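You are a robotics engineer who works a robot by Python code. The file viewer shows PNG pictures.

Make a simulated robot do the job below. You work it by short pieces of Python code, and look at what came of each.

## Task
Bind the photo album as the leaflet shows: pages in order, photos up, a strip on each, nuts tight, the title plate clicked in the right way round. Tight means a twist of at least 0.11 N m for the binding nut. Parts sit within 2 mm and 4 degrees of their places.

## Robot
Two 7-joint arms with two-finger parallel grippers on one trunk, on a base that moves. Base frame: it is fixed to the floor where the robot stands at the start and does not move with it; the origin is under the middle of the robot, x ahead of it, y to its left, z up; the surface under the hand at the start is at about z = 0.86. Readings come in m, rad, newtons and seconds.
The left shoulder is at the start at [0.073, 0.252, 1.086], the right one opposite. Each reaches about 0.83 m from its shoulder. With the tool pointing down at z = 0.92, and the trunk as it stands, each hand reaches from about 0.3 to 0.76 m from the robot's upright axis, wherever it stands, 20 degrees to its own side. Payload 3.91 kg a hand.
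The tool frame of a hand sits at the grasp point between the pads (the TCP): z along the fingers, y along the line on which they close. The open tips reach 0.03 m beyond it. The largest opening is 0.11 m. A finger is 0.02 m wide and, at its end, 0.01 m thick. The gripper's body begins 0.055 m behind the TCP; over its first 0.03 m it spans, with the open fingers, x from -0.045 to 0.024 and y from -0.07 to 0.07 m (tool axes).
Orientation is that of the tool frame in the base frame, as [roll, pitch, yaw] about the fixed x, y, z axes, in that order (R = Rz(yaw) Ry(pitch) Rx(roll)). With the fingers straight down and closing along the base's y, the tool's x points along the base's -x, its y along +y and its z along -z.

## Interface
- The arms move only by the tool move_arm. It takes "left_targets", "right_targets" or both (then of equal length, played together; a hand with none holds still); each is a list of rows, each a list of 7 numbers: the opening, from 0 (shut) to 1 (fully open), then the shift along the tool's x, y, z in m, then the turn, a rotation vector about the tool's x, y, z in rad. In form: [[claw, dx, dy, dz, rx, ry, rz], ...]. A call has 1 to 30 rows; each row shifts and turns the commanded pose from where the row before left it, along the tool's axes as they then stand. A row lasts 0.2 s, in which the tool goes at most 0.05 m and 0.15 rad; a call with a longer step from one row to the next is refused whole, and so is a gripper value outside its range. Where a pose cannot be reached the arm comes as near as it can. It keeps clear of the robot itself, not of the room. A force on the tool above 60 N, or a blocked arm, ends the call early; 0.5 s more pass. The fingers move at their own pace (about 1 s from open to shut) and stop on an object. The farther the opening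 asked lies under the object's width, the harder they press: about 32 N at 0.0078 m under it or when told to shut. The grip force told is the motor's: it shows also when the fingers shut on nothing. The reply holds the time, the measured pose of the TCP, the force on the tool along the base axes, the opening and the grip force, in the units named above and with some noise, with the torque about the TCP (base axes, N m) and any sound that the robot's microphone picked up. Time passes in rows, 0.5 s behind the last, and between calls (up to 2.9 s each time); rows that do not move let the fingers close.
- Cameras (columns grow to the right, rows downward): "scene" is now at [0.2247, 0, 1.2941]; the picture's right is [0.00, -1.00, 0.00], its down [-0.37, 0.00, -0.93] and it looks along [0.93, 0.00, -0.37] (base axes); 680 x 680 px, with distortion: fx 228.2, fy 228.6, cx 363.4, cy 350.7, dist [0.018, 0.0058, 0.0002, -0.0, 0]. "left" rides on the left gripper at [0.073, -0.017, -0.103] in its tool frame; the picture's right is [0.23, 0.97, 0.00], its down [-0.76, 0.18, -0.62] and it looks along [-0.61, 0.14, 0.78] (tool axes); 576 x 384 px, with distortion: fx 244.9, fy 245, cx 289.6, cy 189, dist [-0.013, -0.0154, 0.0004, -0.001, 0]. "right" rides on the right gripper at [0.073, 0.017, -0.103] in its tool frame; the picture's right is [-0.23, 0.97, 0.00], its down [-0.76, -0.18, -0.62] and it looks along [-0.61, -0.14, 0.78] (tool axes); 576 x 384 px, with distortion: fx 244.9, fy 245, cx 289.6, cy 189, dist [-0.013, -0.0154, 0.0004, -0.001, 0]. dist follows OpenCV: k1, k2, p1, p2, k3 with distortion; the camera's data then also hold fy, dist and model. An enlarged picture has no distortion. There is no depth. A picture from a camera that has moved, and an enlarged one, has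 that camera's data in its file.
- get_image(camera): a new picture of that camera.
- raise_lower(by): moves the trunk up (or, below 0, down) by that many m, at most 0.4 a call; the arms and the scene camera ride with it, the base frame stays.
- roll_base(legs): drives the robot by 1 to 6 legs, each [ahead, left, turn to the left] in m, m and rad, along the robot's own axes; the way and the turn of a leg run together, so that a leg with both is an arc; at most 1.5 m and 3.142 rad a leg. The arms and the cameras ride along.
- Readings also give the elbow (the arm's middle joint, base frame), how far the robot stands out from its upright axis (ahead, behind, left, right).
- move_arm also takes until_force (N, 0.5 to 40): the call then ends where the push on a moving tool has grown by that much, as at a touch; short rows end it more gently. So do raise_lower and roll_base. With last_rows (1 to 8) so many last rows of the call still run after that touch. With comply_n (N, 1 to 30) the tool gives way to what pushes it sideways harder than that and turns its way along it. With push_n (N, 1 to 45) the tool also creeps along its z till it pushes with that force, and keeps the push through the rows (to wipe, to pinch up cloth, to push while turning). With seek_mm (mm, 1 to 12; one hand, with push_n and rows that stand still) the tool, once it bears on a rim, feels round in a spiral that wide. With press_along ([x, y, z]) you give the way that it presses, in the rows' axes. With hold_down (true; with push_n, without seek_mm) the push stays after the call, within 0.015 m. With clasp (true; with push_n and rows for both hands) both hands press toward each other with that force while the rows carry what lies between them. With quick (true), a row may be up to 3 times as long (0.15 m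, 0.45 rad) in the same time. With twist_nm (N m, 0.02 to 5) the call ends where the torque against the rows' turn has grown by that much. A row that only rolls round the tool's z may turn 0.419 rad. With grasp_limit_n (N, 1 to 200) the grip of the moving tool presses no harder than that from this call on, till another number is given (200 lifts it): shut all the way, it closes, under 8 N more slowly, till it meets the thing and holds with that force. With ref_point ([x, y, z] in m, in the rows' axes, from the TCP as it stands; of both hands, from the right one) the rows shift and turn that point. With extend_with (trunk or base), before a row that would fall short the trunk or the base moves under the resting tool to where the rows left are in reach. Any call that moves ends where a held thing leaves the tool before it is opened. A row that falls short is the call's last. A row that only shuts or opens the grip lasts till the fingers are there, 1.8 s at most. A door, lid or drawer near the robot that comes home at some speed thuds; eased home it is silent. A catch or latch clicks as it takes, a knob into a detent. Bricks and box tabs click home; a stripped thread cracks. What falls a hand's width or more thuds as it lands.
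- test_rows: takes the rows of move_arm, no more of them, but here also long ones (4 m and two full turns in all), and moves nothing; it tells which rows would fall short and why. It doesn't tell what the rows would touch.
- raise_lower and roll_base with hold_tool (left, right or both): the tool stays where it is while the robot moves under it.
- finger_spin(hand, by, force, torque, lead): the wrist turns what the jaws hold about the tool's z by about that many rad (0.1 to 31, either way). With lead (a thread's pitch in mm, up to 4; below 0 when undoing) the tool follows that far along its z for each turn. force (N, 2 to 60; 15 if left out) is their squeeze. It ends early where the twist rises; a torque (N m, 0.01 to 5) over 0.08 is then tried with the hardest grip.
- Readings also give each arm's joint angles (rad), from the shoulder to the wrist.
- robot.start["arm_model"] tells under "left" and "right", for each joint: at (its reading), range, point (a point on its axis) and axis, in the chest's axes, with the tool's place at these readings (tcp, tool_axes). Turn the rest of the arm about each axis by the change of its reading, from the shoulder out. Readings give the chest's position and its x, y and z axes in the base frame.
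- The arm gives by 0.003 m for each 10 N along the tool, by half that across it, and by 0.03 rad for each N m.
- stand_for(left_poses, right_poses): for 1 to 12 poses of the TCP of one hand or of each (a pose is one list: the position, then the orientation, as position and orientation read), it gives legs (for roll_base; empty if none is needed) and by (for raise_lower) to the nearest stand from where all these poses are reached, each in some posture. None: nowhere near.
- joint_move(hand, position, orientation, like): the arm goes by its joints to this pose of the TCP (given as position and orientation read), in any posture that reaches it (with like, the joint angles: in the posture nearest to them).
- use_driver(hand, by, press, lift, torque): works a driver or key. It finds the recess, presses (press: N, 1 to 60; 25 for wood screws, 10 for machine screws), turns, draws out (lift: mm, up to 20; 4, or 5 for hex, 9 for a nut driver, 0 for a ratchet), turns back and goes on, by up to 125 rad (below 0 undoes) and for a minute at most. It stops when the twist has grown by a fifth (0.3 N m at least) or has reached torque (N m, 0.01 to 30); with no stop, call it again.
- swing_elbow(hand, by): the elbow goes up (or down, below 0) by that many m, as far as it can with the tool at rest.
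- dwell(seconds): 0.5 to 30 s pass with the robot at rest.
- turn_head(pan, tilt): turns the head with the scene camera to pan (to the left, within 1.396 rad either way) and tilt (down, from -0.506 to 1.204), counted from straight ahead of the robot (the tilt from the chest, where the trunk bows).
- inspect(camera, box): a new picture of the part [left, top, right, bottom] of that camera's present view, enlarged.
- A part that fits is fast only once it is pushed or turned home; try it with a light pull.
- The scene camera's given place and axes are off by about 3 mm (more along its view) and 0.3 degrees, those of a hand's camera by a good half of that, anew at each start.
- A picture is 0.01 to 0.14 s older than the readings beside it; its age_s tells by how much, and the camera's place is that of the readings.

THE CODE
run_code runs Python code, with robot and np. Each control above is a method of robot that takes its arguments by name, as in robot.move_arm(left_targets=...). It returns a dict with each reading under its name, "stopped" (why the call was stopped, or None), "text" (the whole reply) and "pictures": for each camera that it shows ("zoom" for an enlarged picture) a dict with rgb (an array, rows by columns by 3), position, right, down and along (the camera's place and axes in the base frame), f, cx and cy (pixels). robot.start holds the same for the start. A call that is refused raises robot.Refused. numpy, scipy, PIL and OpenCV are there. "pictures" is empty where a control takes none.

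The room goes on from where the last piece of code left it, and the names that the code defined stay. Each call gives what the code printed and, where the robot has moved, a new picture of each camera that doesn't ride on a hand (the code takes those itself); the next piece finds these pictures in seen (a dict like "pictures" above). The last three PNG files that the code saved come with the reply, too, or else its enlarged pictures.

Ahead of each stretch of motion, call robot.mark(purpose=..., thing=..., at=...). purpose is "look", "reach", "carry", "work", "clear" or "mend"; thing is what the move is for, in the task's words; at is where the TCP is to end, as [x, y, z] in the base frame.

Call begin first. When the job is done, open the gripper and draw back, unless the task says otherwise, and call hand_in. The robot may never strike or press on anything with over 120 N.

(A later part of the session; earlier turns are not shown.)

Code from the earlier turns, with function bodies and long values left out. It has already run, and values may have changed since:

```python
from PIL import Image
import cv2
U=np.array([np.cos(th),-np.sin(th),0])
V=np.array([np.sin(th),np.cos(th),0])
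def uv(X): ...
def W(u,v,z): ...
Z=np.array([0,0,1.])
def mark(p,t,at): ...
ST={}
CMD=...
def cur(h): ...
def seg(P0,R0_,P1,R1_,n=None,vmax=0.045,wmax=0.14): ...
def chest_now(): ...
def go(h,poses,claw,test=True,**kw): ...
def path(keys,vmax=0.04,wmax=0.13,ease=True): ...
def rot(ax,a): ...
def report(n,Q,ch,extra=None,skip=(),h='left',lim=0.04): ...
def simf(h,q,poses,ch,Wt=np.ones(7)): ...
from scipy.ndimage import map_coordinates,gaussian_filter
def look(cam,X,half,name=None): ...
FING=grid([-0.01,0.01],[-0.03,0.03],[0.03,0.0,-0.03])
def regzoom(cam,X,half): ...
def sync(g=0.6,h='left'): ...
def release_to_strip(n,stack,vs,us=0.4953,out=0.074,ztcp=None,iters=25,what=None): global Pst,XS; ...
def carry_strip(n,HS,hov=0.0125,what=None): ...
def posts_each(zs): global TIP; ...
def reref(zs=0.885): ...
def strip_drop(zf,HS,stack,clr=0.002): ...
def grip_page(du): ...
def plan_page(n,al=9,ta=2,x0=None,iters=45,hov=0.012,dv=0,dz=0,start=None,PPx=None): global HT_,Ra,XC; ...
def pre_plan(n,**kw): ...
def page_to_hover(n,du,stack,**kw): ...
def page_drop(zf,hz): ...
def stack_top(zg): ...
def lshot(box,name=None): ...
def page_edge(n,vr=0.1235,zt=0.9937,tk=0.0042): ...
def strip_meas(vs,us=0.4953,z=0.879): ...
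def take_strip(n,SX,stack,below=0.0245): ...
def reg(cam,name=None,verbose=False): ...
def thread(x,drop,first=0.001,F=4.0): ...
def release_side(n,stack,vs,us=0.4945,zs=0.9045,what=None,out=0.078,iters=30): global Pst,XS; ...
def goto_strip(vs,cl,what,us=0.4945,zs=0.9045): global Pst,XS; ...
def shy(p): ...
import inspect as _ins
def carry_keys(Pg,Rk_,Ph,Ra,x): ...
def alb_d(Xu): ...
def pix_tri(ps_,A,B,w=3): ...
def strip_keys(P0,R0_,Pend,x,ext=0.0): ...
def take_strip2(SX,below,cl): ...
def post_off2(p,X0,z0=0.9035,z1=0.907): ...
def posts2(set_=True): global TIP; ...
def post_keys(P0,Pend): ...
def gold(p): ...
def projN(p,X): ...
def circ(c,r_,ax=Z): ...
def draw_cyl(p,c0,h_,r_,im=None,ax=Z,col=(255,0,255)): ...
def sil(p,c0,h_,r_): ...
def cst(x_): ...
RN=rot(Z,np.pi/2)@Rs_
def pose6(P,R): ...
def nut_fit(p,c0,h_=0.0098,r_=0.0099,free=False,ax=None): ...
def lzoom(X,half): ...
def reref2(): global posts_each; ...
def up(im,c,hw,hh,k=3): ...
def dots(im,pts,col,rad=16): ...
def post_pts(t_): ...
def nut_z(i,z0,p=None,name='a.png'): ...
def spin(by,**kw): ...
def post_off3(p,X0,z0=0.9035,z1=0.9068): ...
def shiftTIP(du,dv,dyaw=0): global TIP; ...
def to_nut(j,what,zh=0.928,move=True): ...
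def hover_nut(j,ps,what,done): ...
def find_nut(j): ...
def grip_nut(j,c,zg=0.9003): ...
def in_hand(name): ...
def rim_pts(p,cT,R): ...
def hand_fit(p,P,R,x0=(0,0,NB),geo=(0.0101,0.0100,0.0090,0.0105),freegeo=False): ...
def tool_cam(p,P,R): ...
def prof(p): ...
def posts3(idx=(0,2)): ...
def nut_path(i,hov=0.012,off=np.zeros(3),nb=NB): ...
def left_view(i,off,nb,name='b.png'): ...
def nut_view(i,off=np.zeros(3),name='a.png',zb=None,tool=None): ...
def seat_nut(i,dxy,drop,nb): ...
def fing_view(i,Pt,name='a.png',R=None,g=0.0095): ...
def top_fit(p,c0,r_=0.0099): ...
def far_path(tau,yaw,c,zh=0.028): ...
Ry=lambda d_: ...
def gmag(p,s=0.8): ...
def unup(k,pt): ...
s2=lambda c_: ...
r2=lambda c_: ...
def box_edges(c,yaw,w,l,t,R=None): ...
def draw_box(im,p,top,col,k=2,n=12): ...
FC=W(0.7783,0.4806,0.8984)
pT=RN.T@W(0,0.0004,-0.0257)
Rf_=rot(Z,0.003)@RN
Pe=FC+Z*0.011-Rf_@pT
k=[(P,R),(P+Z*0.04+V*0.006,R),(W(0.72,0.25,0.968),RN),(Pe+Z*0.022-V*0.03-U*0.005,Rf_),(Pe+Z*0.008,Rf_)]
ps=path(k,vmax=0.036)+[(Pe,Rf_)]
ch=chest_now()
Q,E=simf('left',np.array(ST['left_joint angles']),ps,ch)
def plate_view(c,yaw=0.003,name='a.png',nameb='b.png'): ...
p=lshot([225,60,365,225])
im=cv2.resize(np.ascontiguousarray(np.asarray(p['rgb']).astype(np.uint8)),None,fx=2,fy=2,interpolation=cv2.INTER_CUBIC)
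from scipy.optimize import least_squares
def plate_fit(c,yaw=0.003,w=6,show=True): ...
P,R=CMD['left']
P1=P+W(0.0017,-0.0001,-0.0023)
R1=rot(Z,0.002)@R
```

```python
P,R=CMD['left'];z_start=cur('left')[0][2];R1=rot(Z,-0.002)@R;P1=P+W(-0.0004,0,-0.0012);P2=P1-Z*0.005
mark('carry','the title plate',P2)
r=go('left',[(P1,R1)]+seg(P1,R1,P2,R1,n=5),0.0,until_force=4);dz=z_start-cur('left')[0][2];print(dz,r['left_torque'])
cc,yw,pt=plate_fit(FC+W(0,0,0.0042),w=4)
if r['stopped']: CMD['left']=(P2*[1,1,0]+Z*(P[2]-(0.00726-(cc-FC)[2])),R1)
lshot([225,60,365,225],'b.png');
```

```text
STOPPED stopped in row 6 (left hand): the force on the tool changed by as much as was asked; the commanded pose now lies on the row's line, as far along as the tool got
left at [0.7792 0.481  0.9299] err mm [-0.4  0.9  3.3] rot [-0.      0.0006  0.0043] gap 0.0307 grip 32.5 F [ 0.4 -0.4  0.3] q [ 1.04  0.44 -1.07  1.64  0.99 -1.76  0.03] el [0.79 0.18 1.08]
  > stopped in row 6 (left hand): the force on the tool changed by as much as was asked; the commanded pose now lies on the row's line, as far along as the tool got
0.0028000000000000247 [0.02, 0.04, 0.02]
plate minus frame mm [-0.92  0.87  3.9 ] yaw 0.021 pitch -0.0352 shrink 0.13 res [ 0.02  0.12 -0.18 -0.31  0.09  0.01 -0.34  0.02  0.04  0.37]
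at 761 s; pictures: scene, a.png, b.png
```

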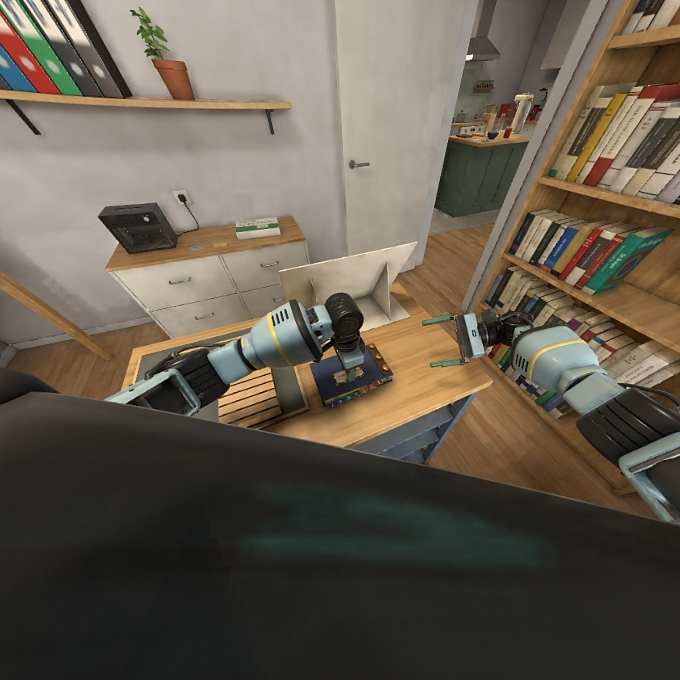

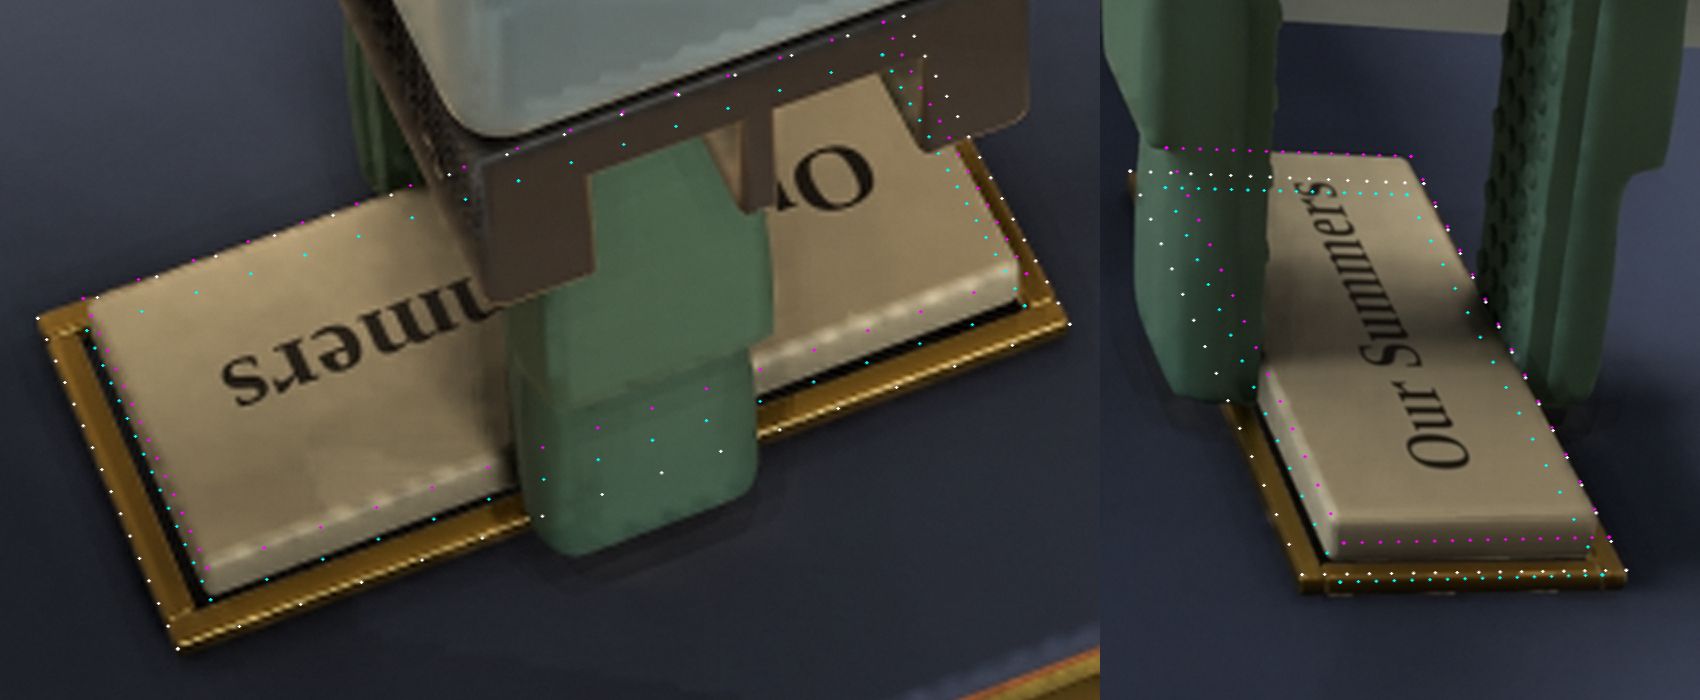

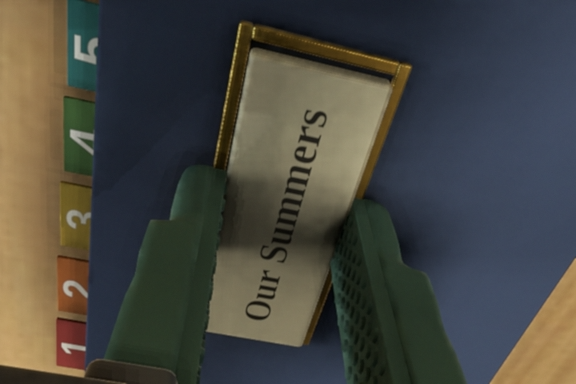

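```python
src=_ins.getsource(plate_fit).replace('enumerate((w*2,w,3))','enumerate((w,w,w))');exec(src)
cc,yw,pt=plate_fit(FC+W(0.0001,0.0005,0.005),yaw=0.006,w=2.2)
p1=look('right',FC+V*0.04,32);p2=lzoom(FC-V*0.036,32)
Image.fromarray(np.hstack([np.asarray(p1['rgb'])[80:300,120:460],np.asarray(p2['rgb'])[80:300,60:520]]).astype(np.uint8)).resize((1600,440),Image.BICUBIC).save('b.png')
```

```text
plate minus frame mm [-0.2   0.58  4.98] yaw 0.004 pitch -0.008 shrink 0.21 res [ 0.1  -0.01 -0.02 -0.1  -0.03 -0.   -0.18  0.05  0.01  0.16]
at 761 s; pictures: a.png, b.png
```

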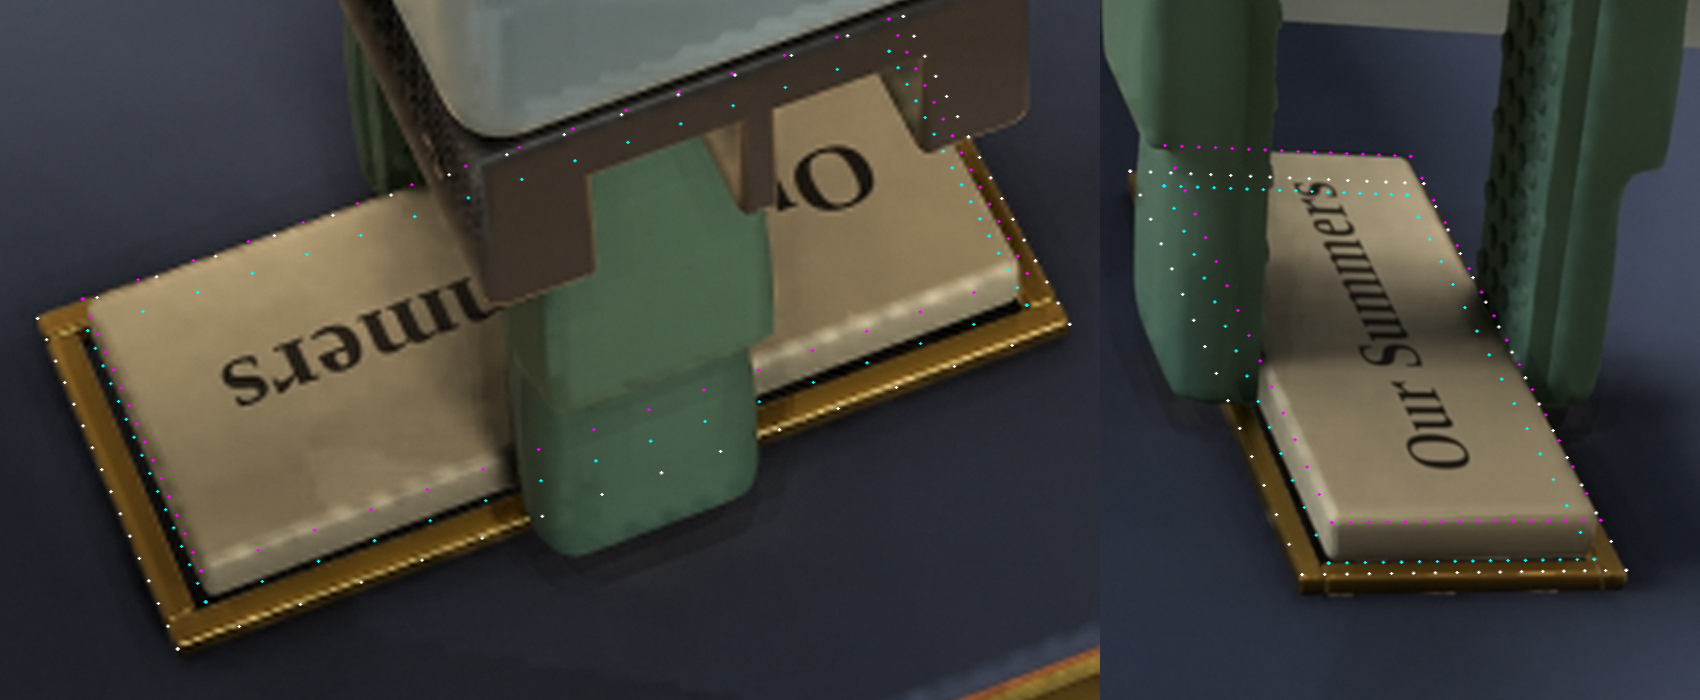

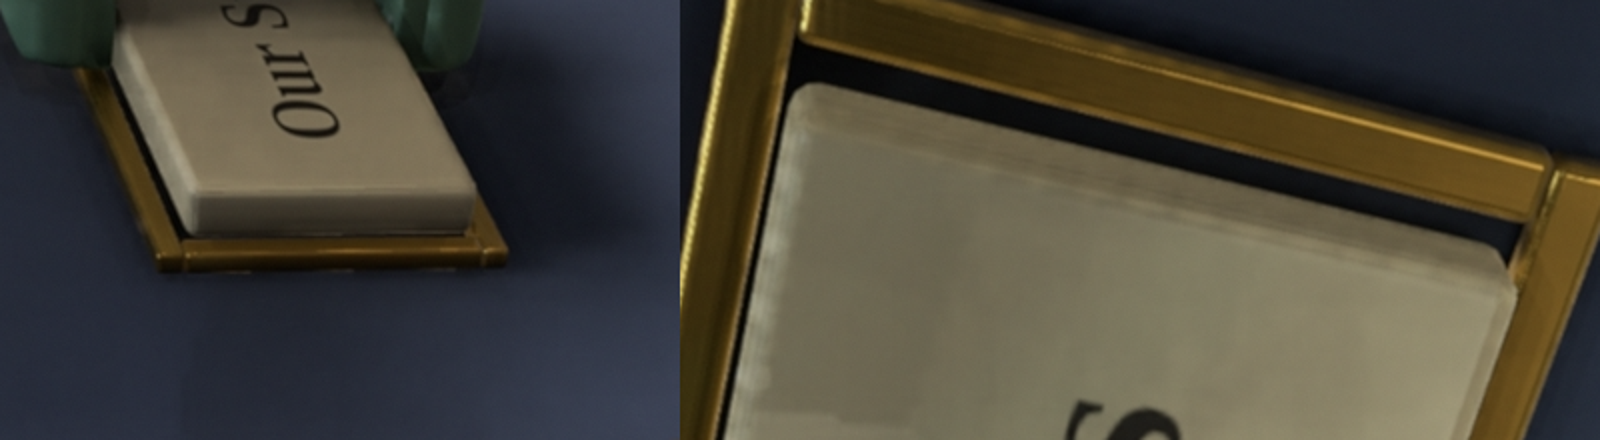

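```python
P,R=CMD['left'];P=P*[1,1,0]+Z*(0.9328-0.0023);CMD['left']=(P,R);P1=P+W(0.0001,-0.0006,0);P2=P1-Z*0.0065
mark('work','the title plate',P1-Z*0.0025)
r=go('left',[(P1,R)]+seg(P1,R,P2,R,n=6),0.0,until_force=10);print(r['left_torque'])
p1=look('right',FC+V*0.02,32);p2=lzoom(FC-V*0.036,32);p3=look('scene',FC,22)
Image.fromarray(np.hstack([np.asarray(p1['rgb'])[60:340,120:460],np.asarray(p2['rgb'])[60:340,60:520]]).astype(np.uint8)).resize((1600,560),Image.BICUBIC).save('b.png');Image.fromarray(np.asarray(p3['rgb']).astype(np.uint8)[180:540,60:640]).resize((1160,720),Image.BICUBIC).save('a.png')
```

```text
STOPPED stopped in row 7 (left hand): the force on the tool changed by as much as was asked; the commanded pose now lies on the row's line, as far along as the tool got
left at [0.7788 0.4797 0.9288] err mm [-0.9  0.2  4.8] rot [-0.      0.0006  0.0043] gap 0.0307 grip 31.9 F [ 0.  -0.5  1.3] q [ 1.04  0.44 -1.07  1.64  0.98 -1.76  0.03] el [0.8  0.18 1.08]
  > stopped in row 7 (left hand): the force on the tool changed by as much as was asked; the commanded pose now lies on the row's line, as far along as the tool got
[0.04, 0.0, 0.0]
at 763 s; pictures: scene, b.png, a.png
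```

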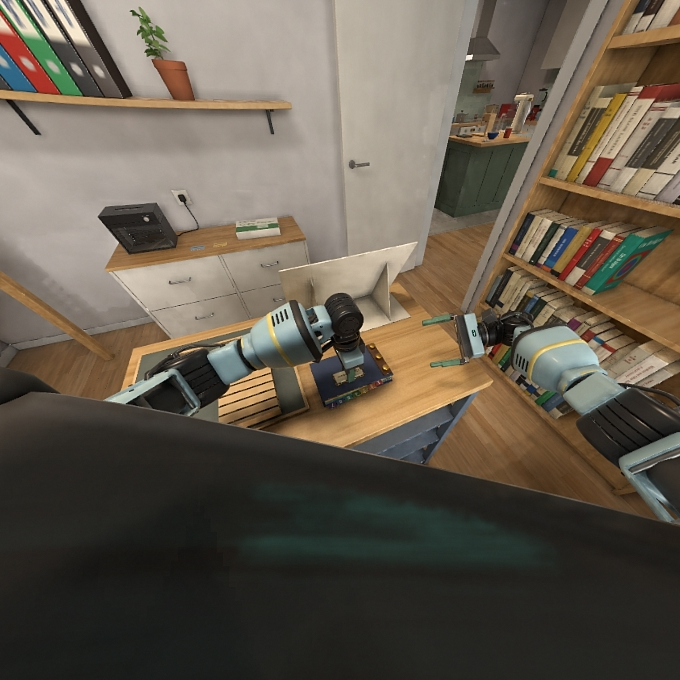

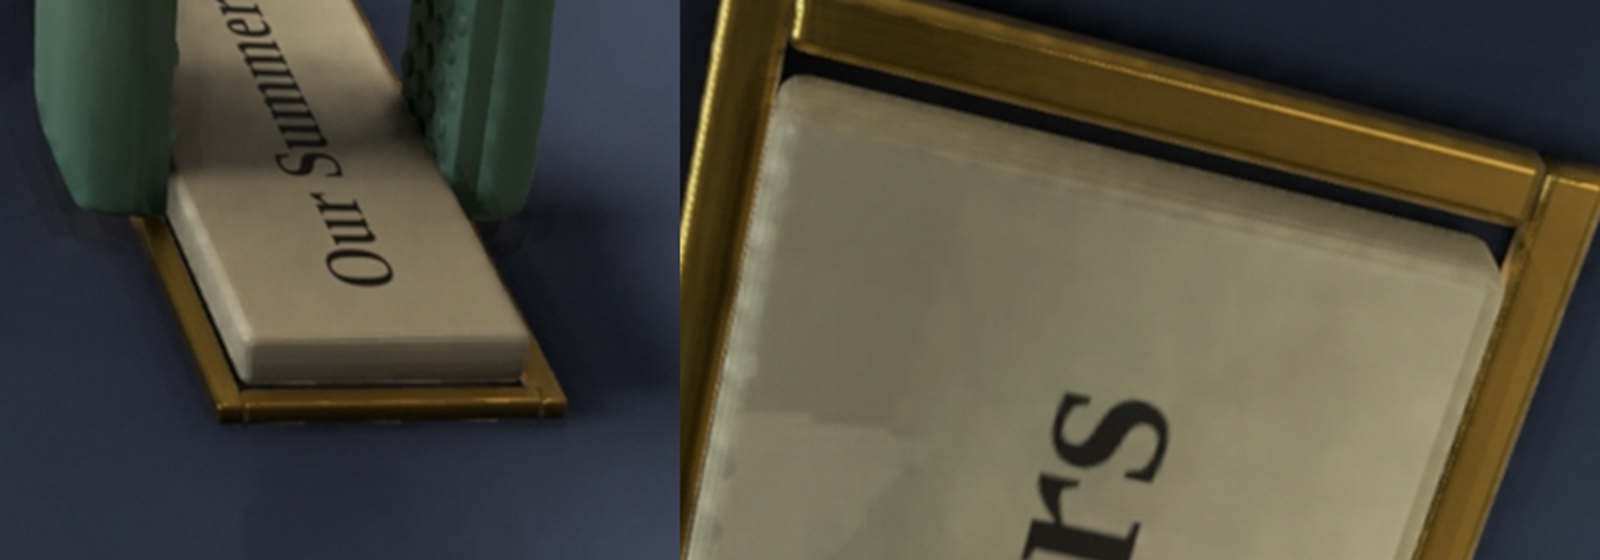

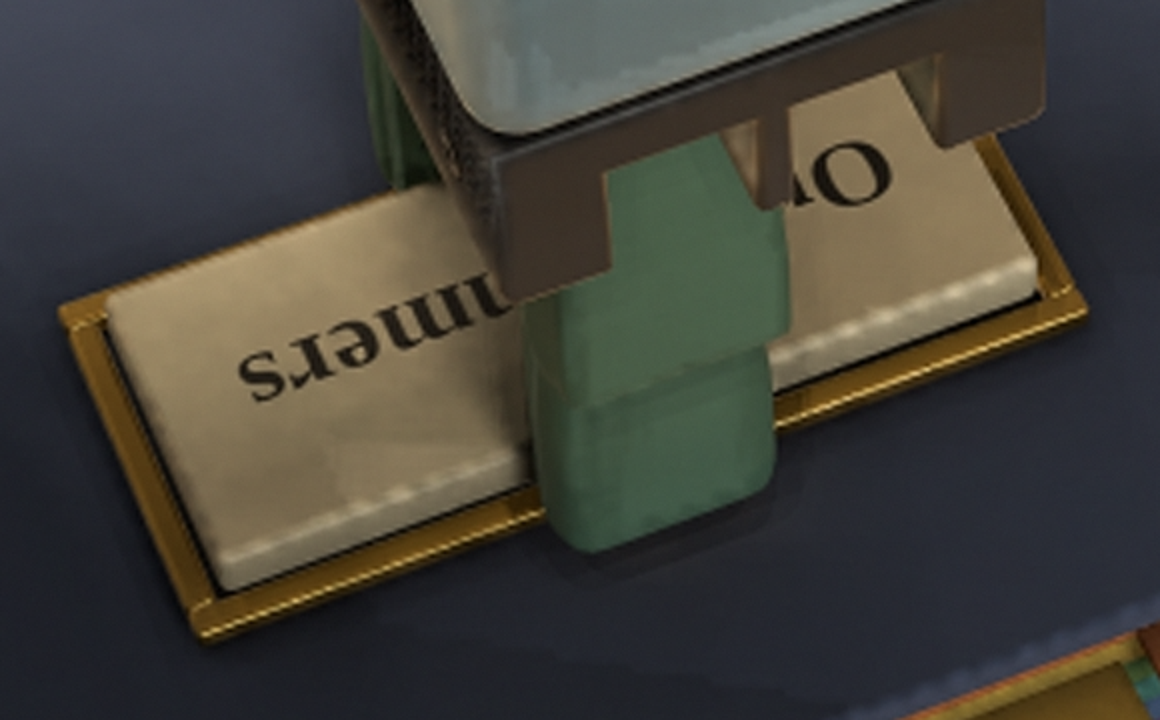

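```python
P,R=CMD['left'];P=P*[1,1,0]+Z*0.9295;CMD['left']=(P,R)
r=go('left',[(P,R),(P+Z*0.004,R),(P+Z*0.009,R)],0.335)
def plate_pics():
    p1=look('right',FC+V*0.01,32);p2=lshot([225,60,365,225]);p3=look('scene',FC,22)
    Image.fromarray(np.hstack([np.asarray(p1['rgb'])[40:340,120:460],np.asarray(p2['rgb'])[0:300,100:480]]).astype(np.uint8)).resize((1440,600),Image.BICUBIC).save('b.png');Image.fromarray(np.asarray(p3['rgb']).astype(np.uint8)[180:540,60:640]).resize((1160,720),Image.BICUBIC).save('c.png')
plate_pics()
```

```text
left at [0.7791 0.4798 0.9374] err mm [-0.6  0.3 -1.1] rot [-0.      0.0006  0.0043] gap 0.0368 grip 0.2 F [-0.2 -0.3 -0.3] q [ 1.05  0.45 -1.06  1.65  1.   -1.77  0.04] el [0.79 0.17 1.08]
at 764 s; pictures: scene, b.png, c.png
```

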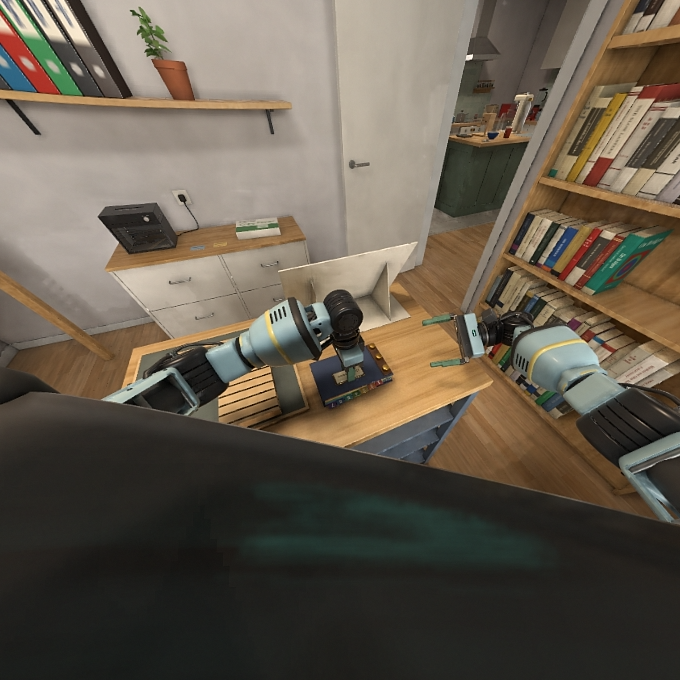

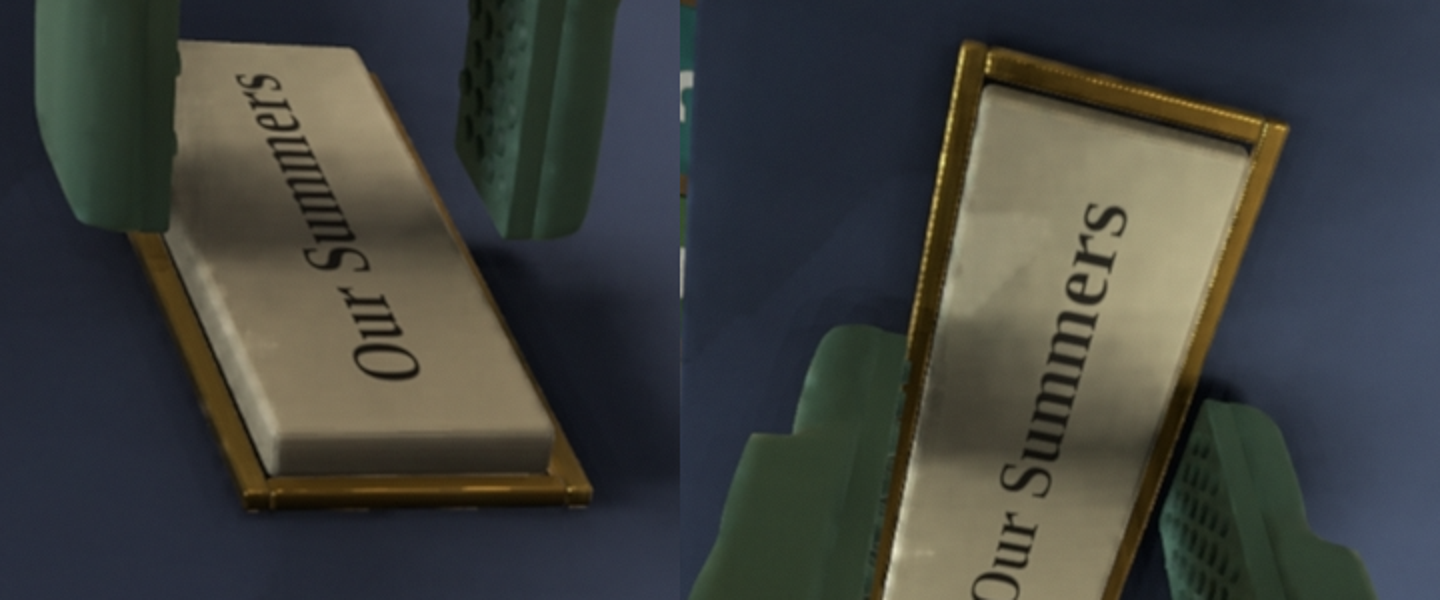

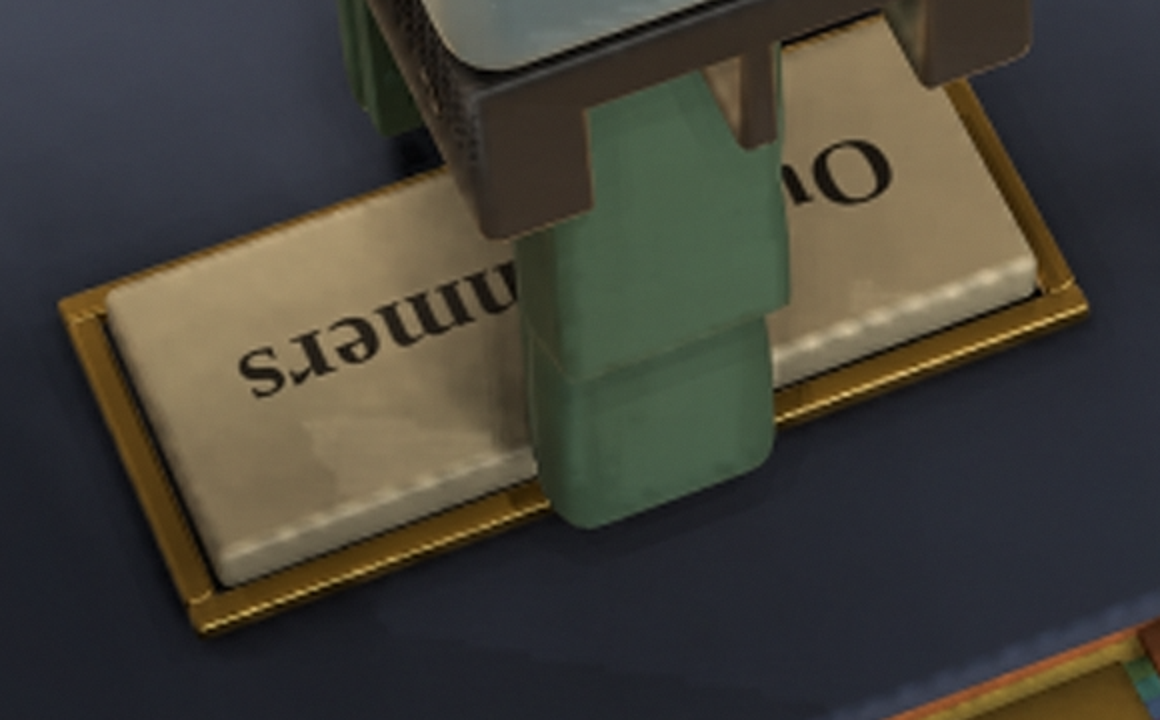

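```python
P,R=CMD['left'];P1=P+W(-0.0003,0.0003,-0.003);P2=P1-Z*0.013
mark('work','the title plate',P-Z*0.007)
r=go('left',[(P,R),(P1,R)]+seg(P1,R,P2,R,n=8),0.0,until_force=25);print(r['left_torque'])
print([l for l in r['text'].split('\n') if not l.startswith(('left_','right_','chest','head pan','robot x','stands','trunk'))])
plate_pics()
```

```text
left at [0.7793 0.48   0.9328] err mm [-0.1  0.2 10.3] rot [0.004  0.0046 0.0053] gap 0.0003 grip 24.8 F [-1.  -2.7 22.8] q [ 1.04  0.44 -1.06  1.64  0.98 -1.76  0.03] el [0.8  0.17 1.08]
  > heard: snap
[-0.07, 0.04, 0.01]
['t: 766.7', "left joints allow a turn about the tool's z of: [3.142, -3.142]", 'heard: snap']
at 767 s; pictures: scene, b.png, c.png
```

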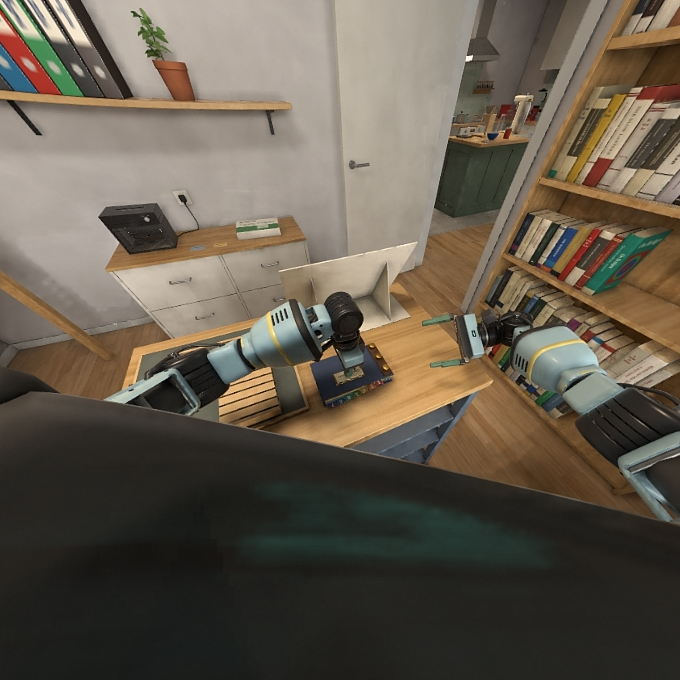

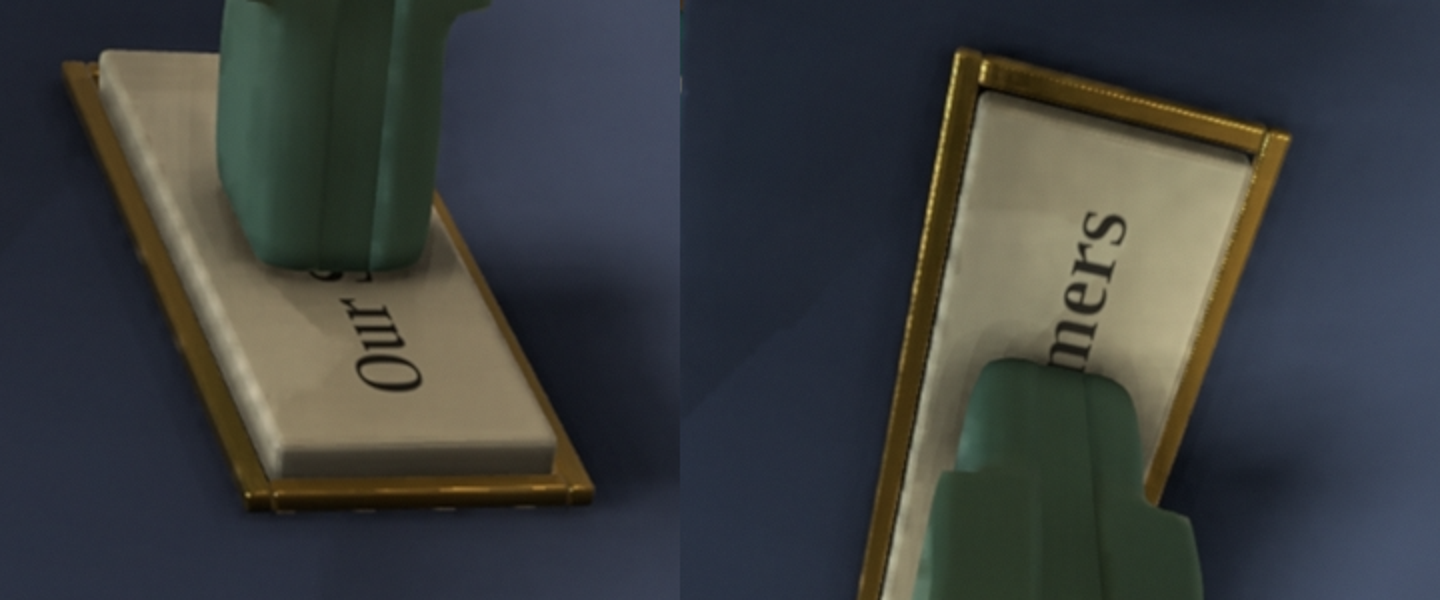

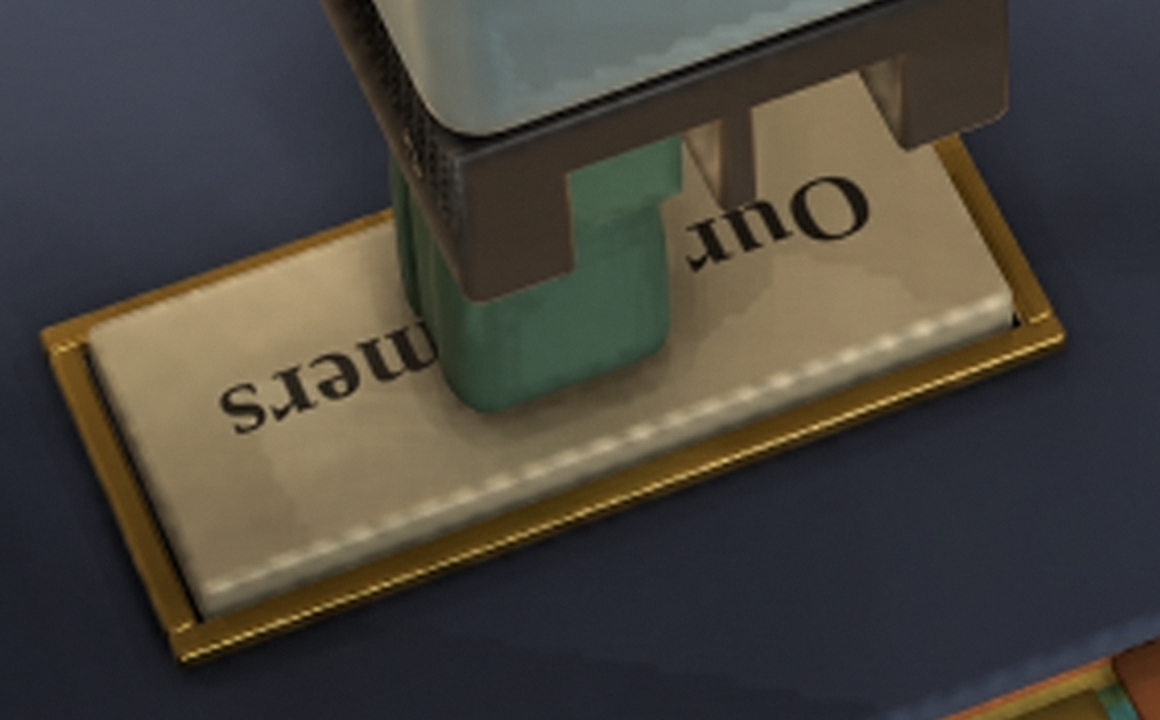

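```python
P,R=CMD['left'];Pu=P*[1,1,0]+Z*0.938
mark('work','the title plate',P*[1,1,0]+Z*0.930)
r=go('left',[(P+Z*0.009,R),(Pu,R),(Pu,R)],[0.0,0.0,0.345])
plate_pics();cc,yw,pt=plate_fit(FC+W(0,0,0.003),yaw=0.004,w=2.0,show=False)
Pd=Pu*[1,1,0]+Z*0.9298
r=go('left',seg(Pu,R,Pd,R,n=3),0.345,until_force=3)
```

```text
left at [0.7791 0.4809 0.9369] err mm [-0.3  1.1 -1.1] rot [-0.001   0.0026  0.0063] gap 0.0382 grip 0.0 F [-0.6  0.8  0.2] q [ 1.05  0.44 -1.06  1.65  0.99 -1.78  0.04] el [0.79 0.18 1.08]
plate minus frame mm [-0.45  0.03  2.97] yaw -0.0052 pitch 0.0032 shrink 0.1 res [ 0.07  0.42 -0.08 -0.08  0.34  0.   -0.24 -0.11  0.02 -0.  ]
left at [0.779  0.4798 0.9289] err mm [-0.4  0.  -0.9] rot [-0.001   0.0026  0.0063] gap 0.038 grip 0.1 F [-0.  -0.2  1.9] q [ 1.04  0.44 -1.06  1.64  0.98 -1.76  0.03] el [0.79 0.18 1.08]
at 769 s; pictures: scene, b.png, c.png
```

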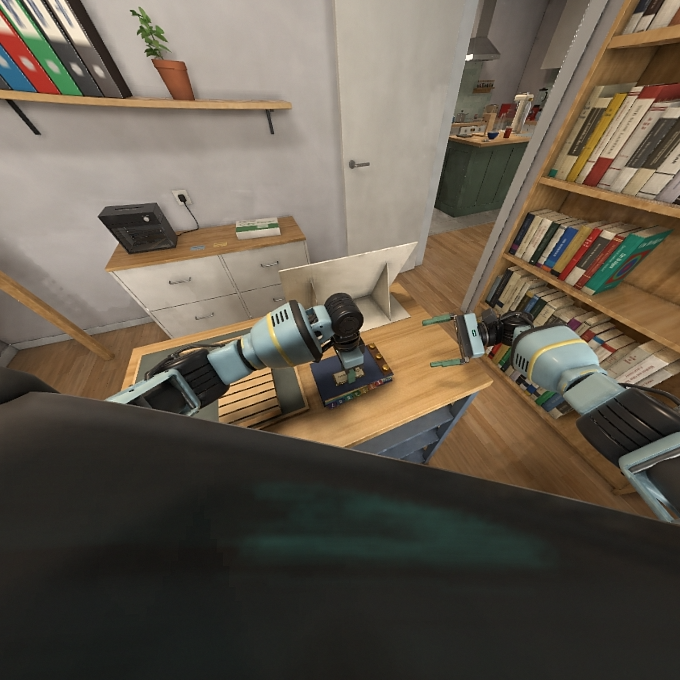

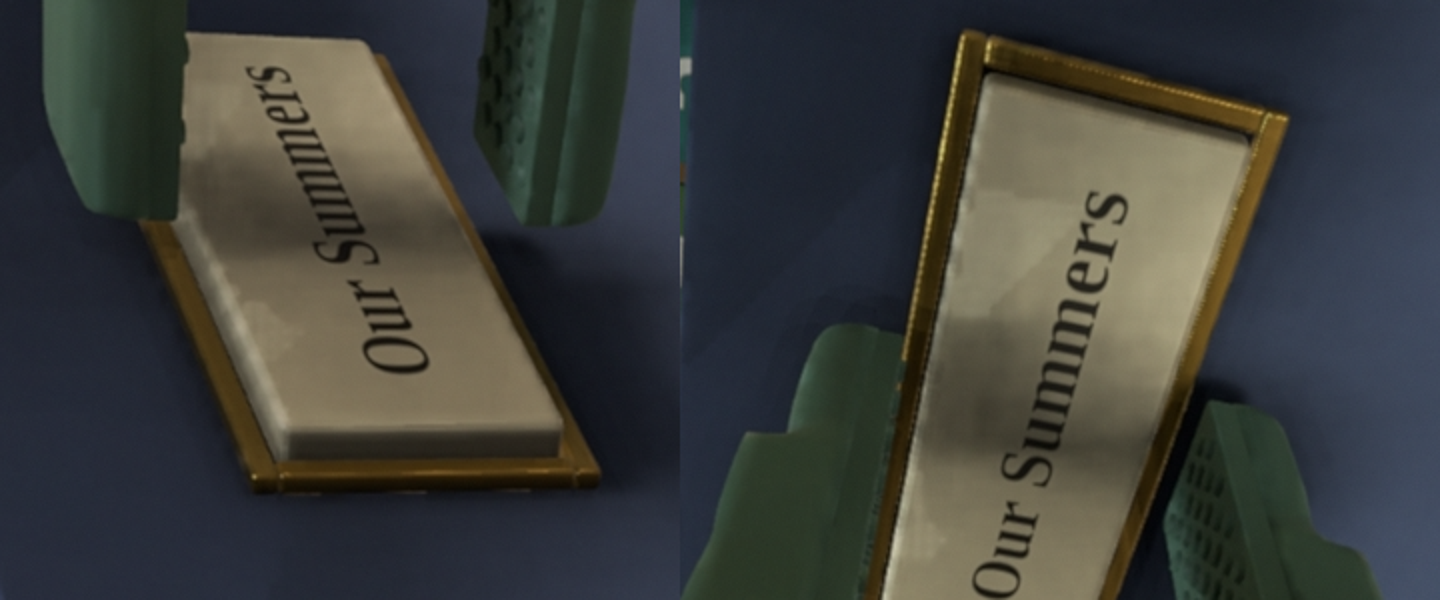

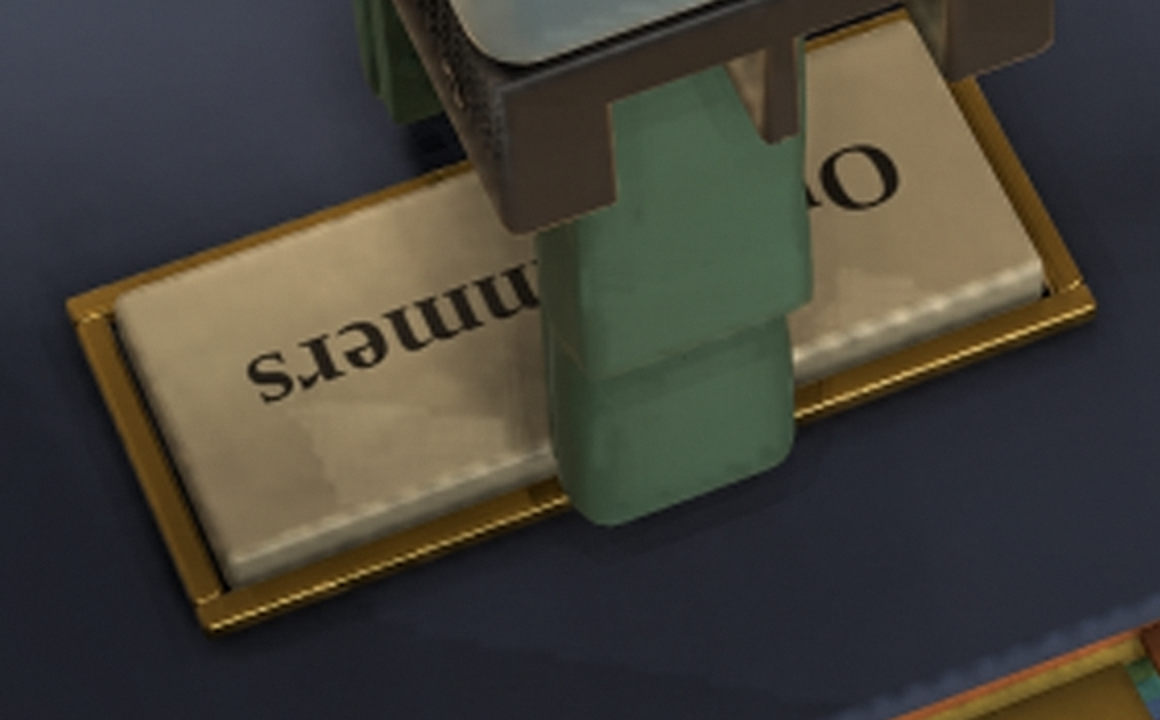

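```python
P,R=CMD['left'];P1=P+Z*0.0006
r=go('left',[(P1,R),(P1,R)],[0.33,0.0])
r=go('left',seg(P1,R,P1+Z*0.003,R,n=4),0.0,until_force=2.0);print(r['left_wrist_force'])
plate_pics()
```

```text
left at [0.7791 0.4796 0.9287] err mm [-0.3 -0.2 -1.7] rot [-0.001   0.0026  0.0063] gap 0.0383 grip 31.9 F [ 0.5  1.5 -0.7] q [ 1.03  0.44 -1.06  1.64  0.98 -1.76  0.03] el [0.79 0.18 1.08]
left at [0.7779 0.48   0.9324] err mm [-1.5  0.2 -1. ] rot [-0.001   0.0026  0.0053] gap 0.0383 grip 32.1 F [ 0.1 -0.7 -1.1] q [ 1.04  0.44 -1.06  1.64  0.99 -1.77  0.03] el [0.8  0.17 1.08]
[-0.1, -0.7, -1.1]
at 772 s; pictures: scene, b.png, c.png
```

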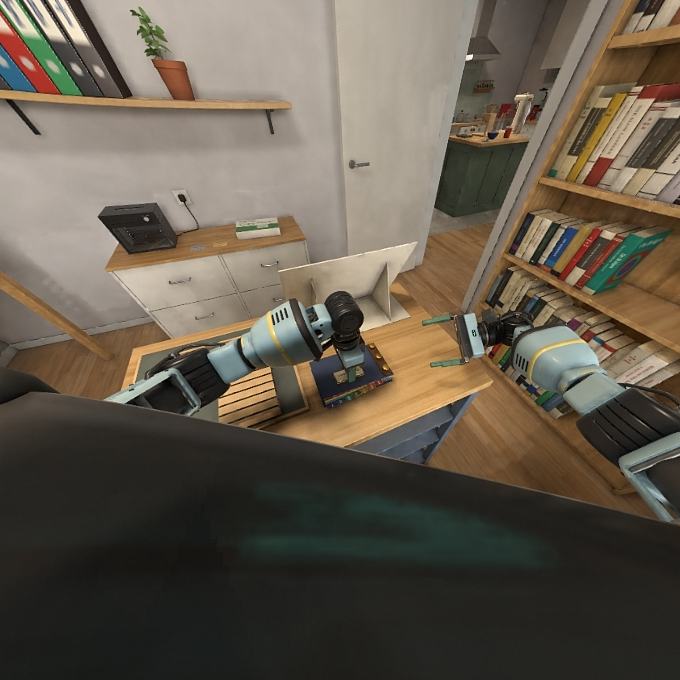

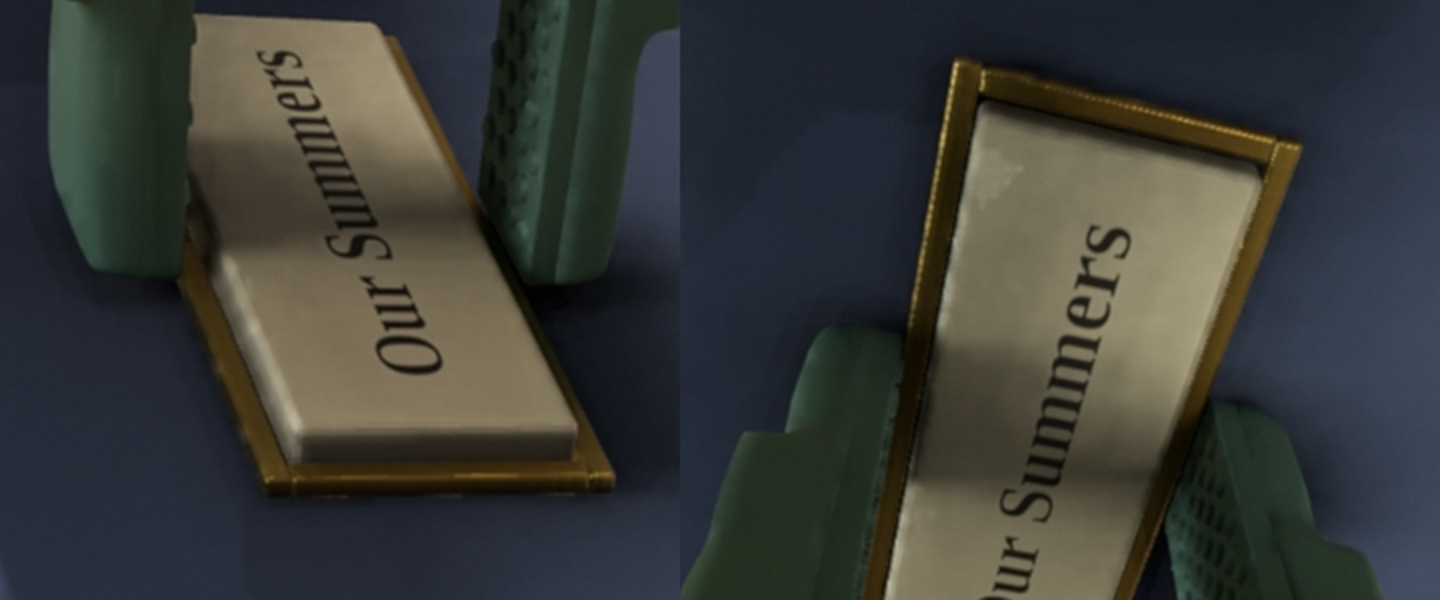

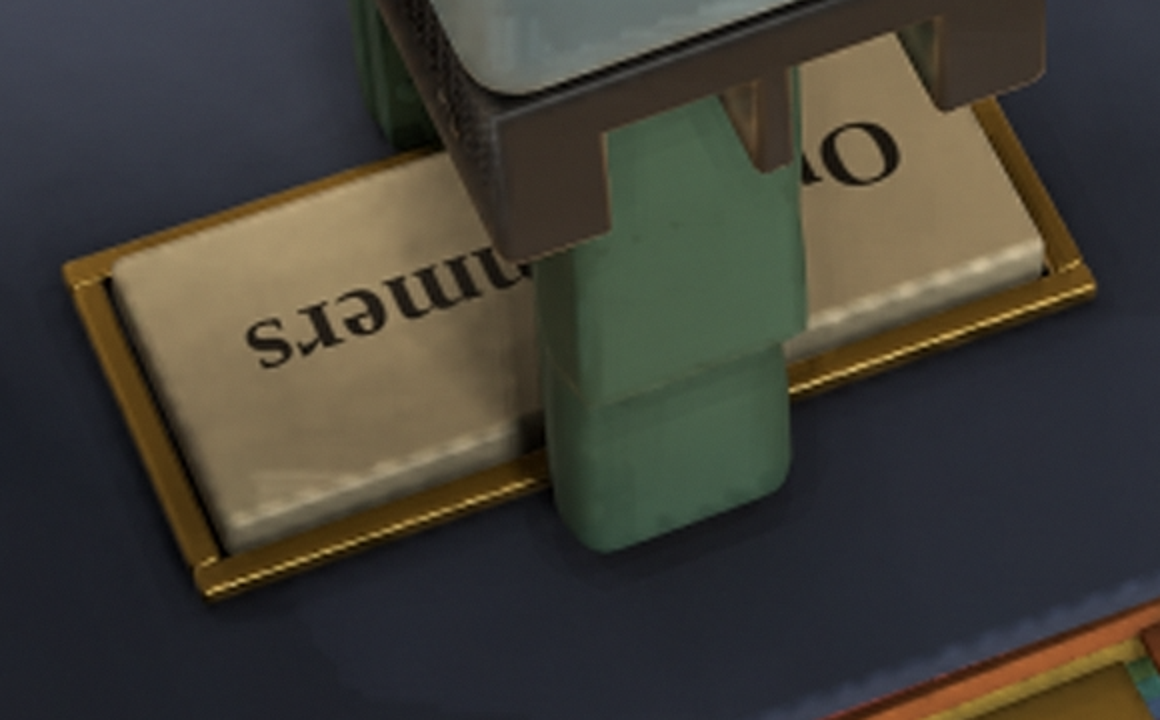

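```python
P,R=CMD['left'];Pd=P*[1,1,0]+Z*0.9300;Pg2=P*[1,1,0]+Z*0.9313
mark('mend','the title plate',Pg2)
r=go('left',[((P+Pd)/2,R),(Pd,R),(Pd,R),(Pg2,R),(Pg2,R)],[0.0,0.0,0.385,0.385,0.385])
p1=look('right',FC+V*0.01,32);Image.fromarray(np.asarray(p1['rgb'])[40:340,120:460].astype(np.uint8)).resize((1020,900),Image.BICUBIC).save('a.png')
r=go('left',[(Pg2,R)],0.0)
if r['left_finger_gap']<0.034:
    mark('work','the title plate',Pg2+Z*0.003)
    r=go('left',seg(Pg2,R,Pg2+Z*0.003,R,n=4),0.0,until_force=2.5)
plate_pics()
```

```text
left at [0.7778 0.48   0.9302] err mm [-1.6  0.2 -1.1] rot [-0.001   0.0006  0.0053] gap 0.0421 grip 0.0 F [ 0.5  0.9 -0.3] q [ 1.04  0.44 -1.06  1.64  0.98 -1.76  0.03] el [0.8  0.18 1.08]
left at [0.7779 0.48   0.9305] err mm [-1.5  0.2 -0.8] rot [-0.001   0.0006  0.0053] gap 0.0307 grip 31.8 F [-0.6 -0.2 -0.6] q [ 1.04  0.44 -1.06  1.64  0.98 -1.76  0.03] el [0.8  0.18 1.08]
left at [0.7786 0.4804 0.932 ] err mm [-0.8  0.6 -2.3] rot [-0.001   0.0006  0.0053] gap 0.0306 grip 31.4 F [ 0.7 -0.3 -1.3] q [ 1.04  0.44 -1.06  1.64  0.99 -1.77  0.03] el [0.8  0.18 1.08]
at 775 s; pictures: scene, a.png, b.png, c.png
```

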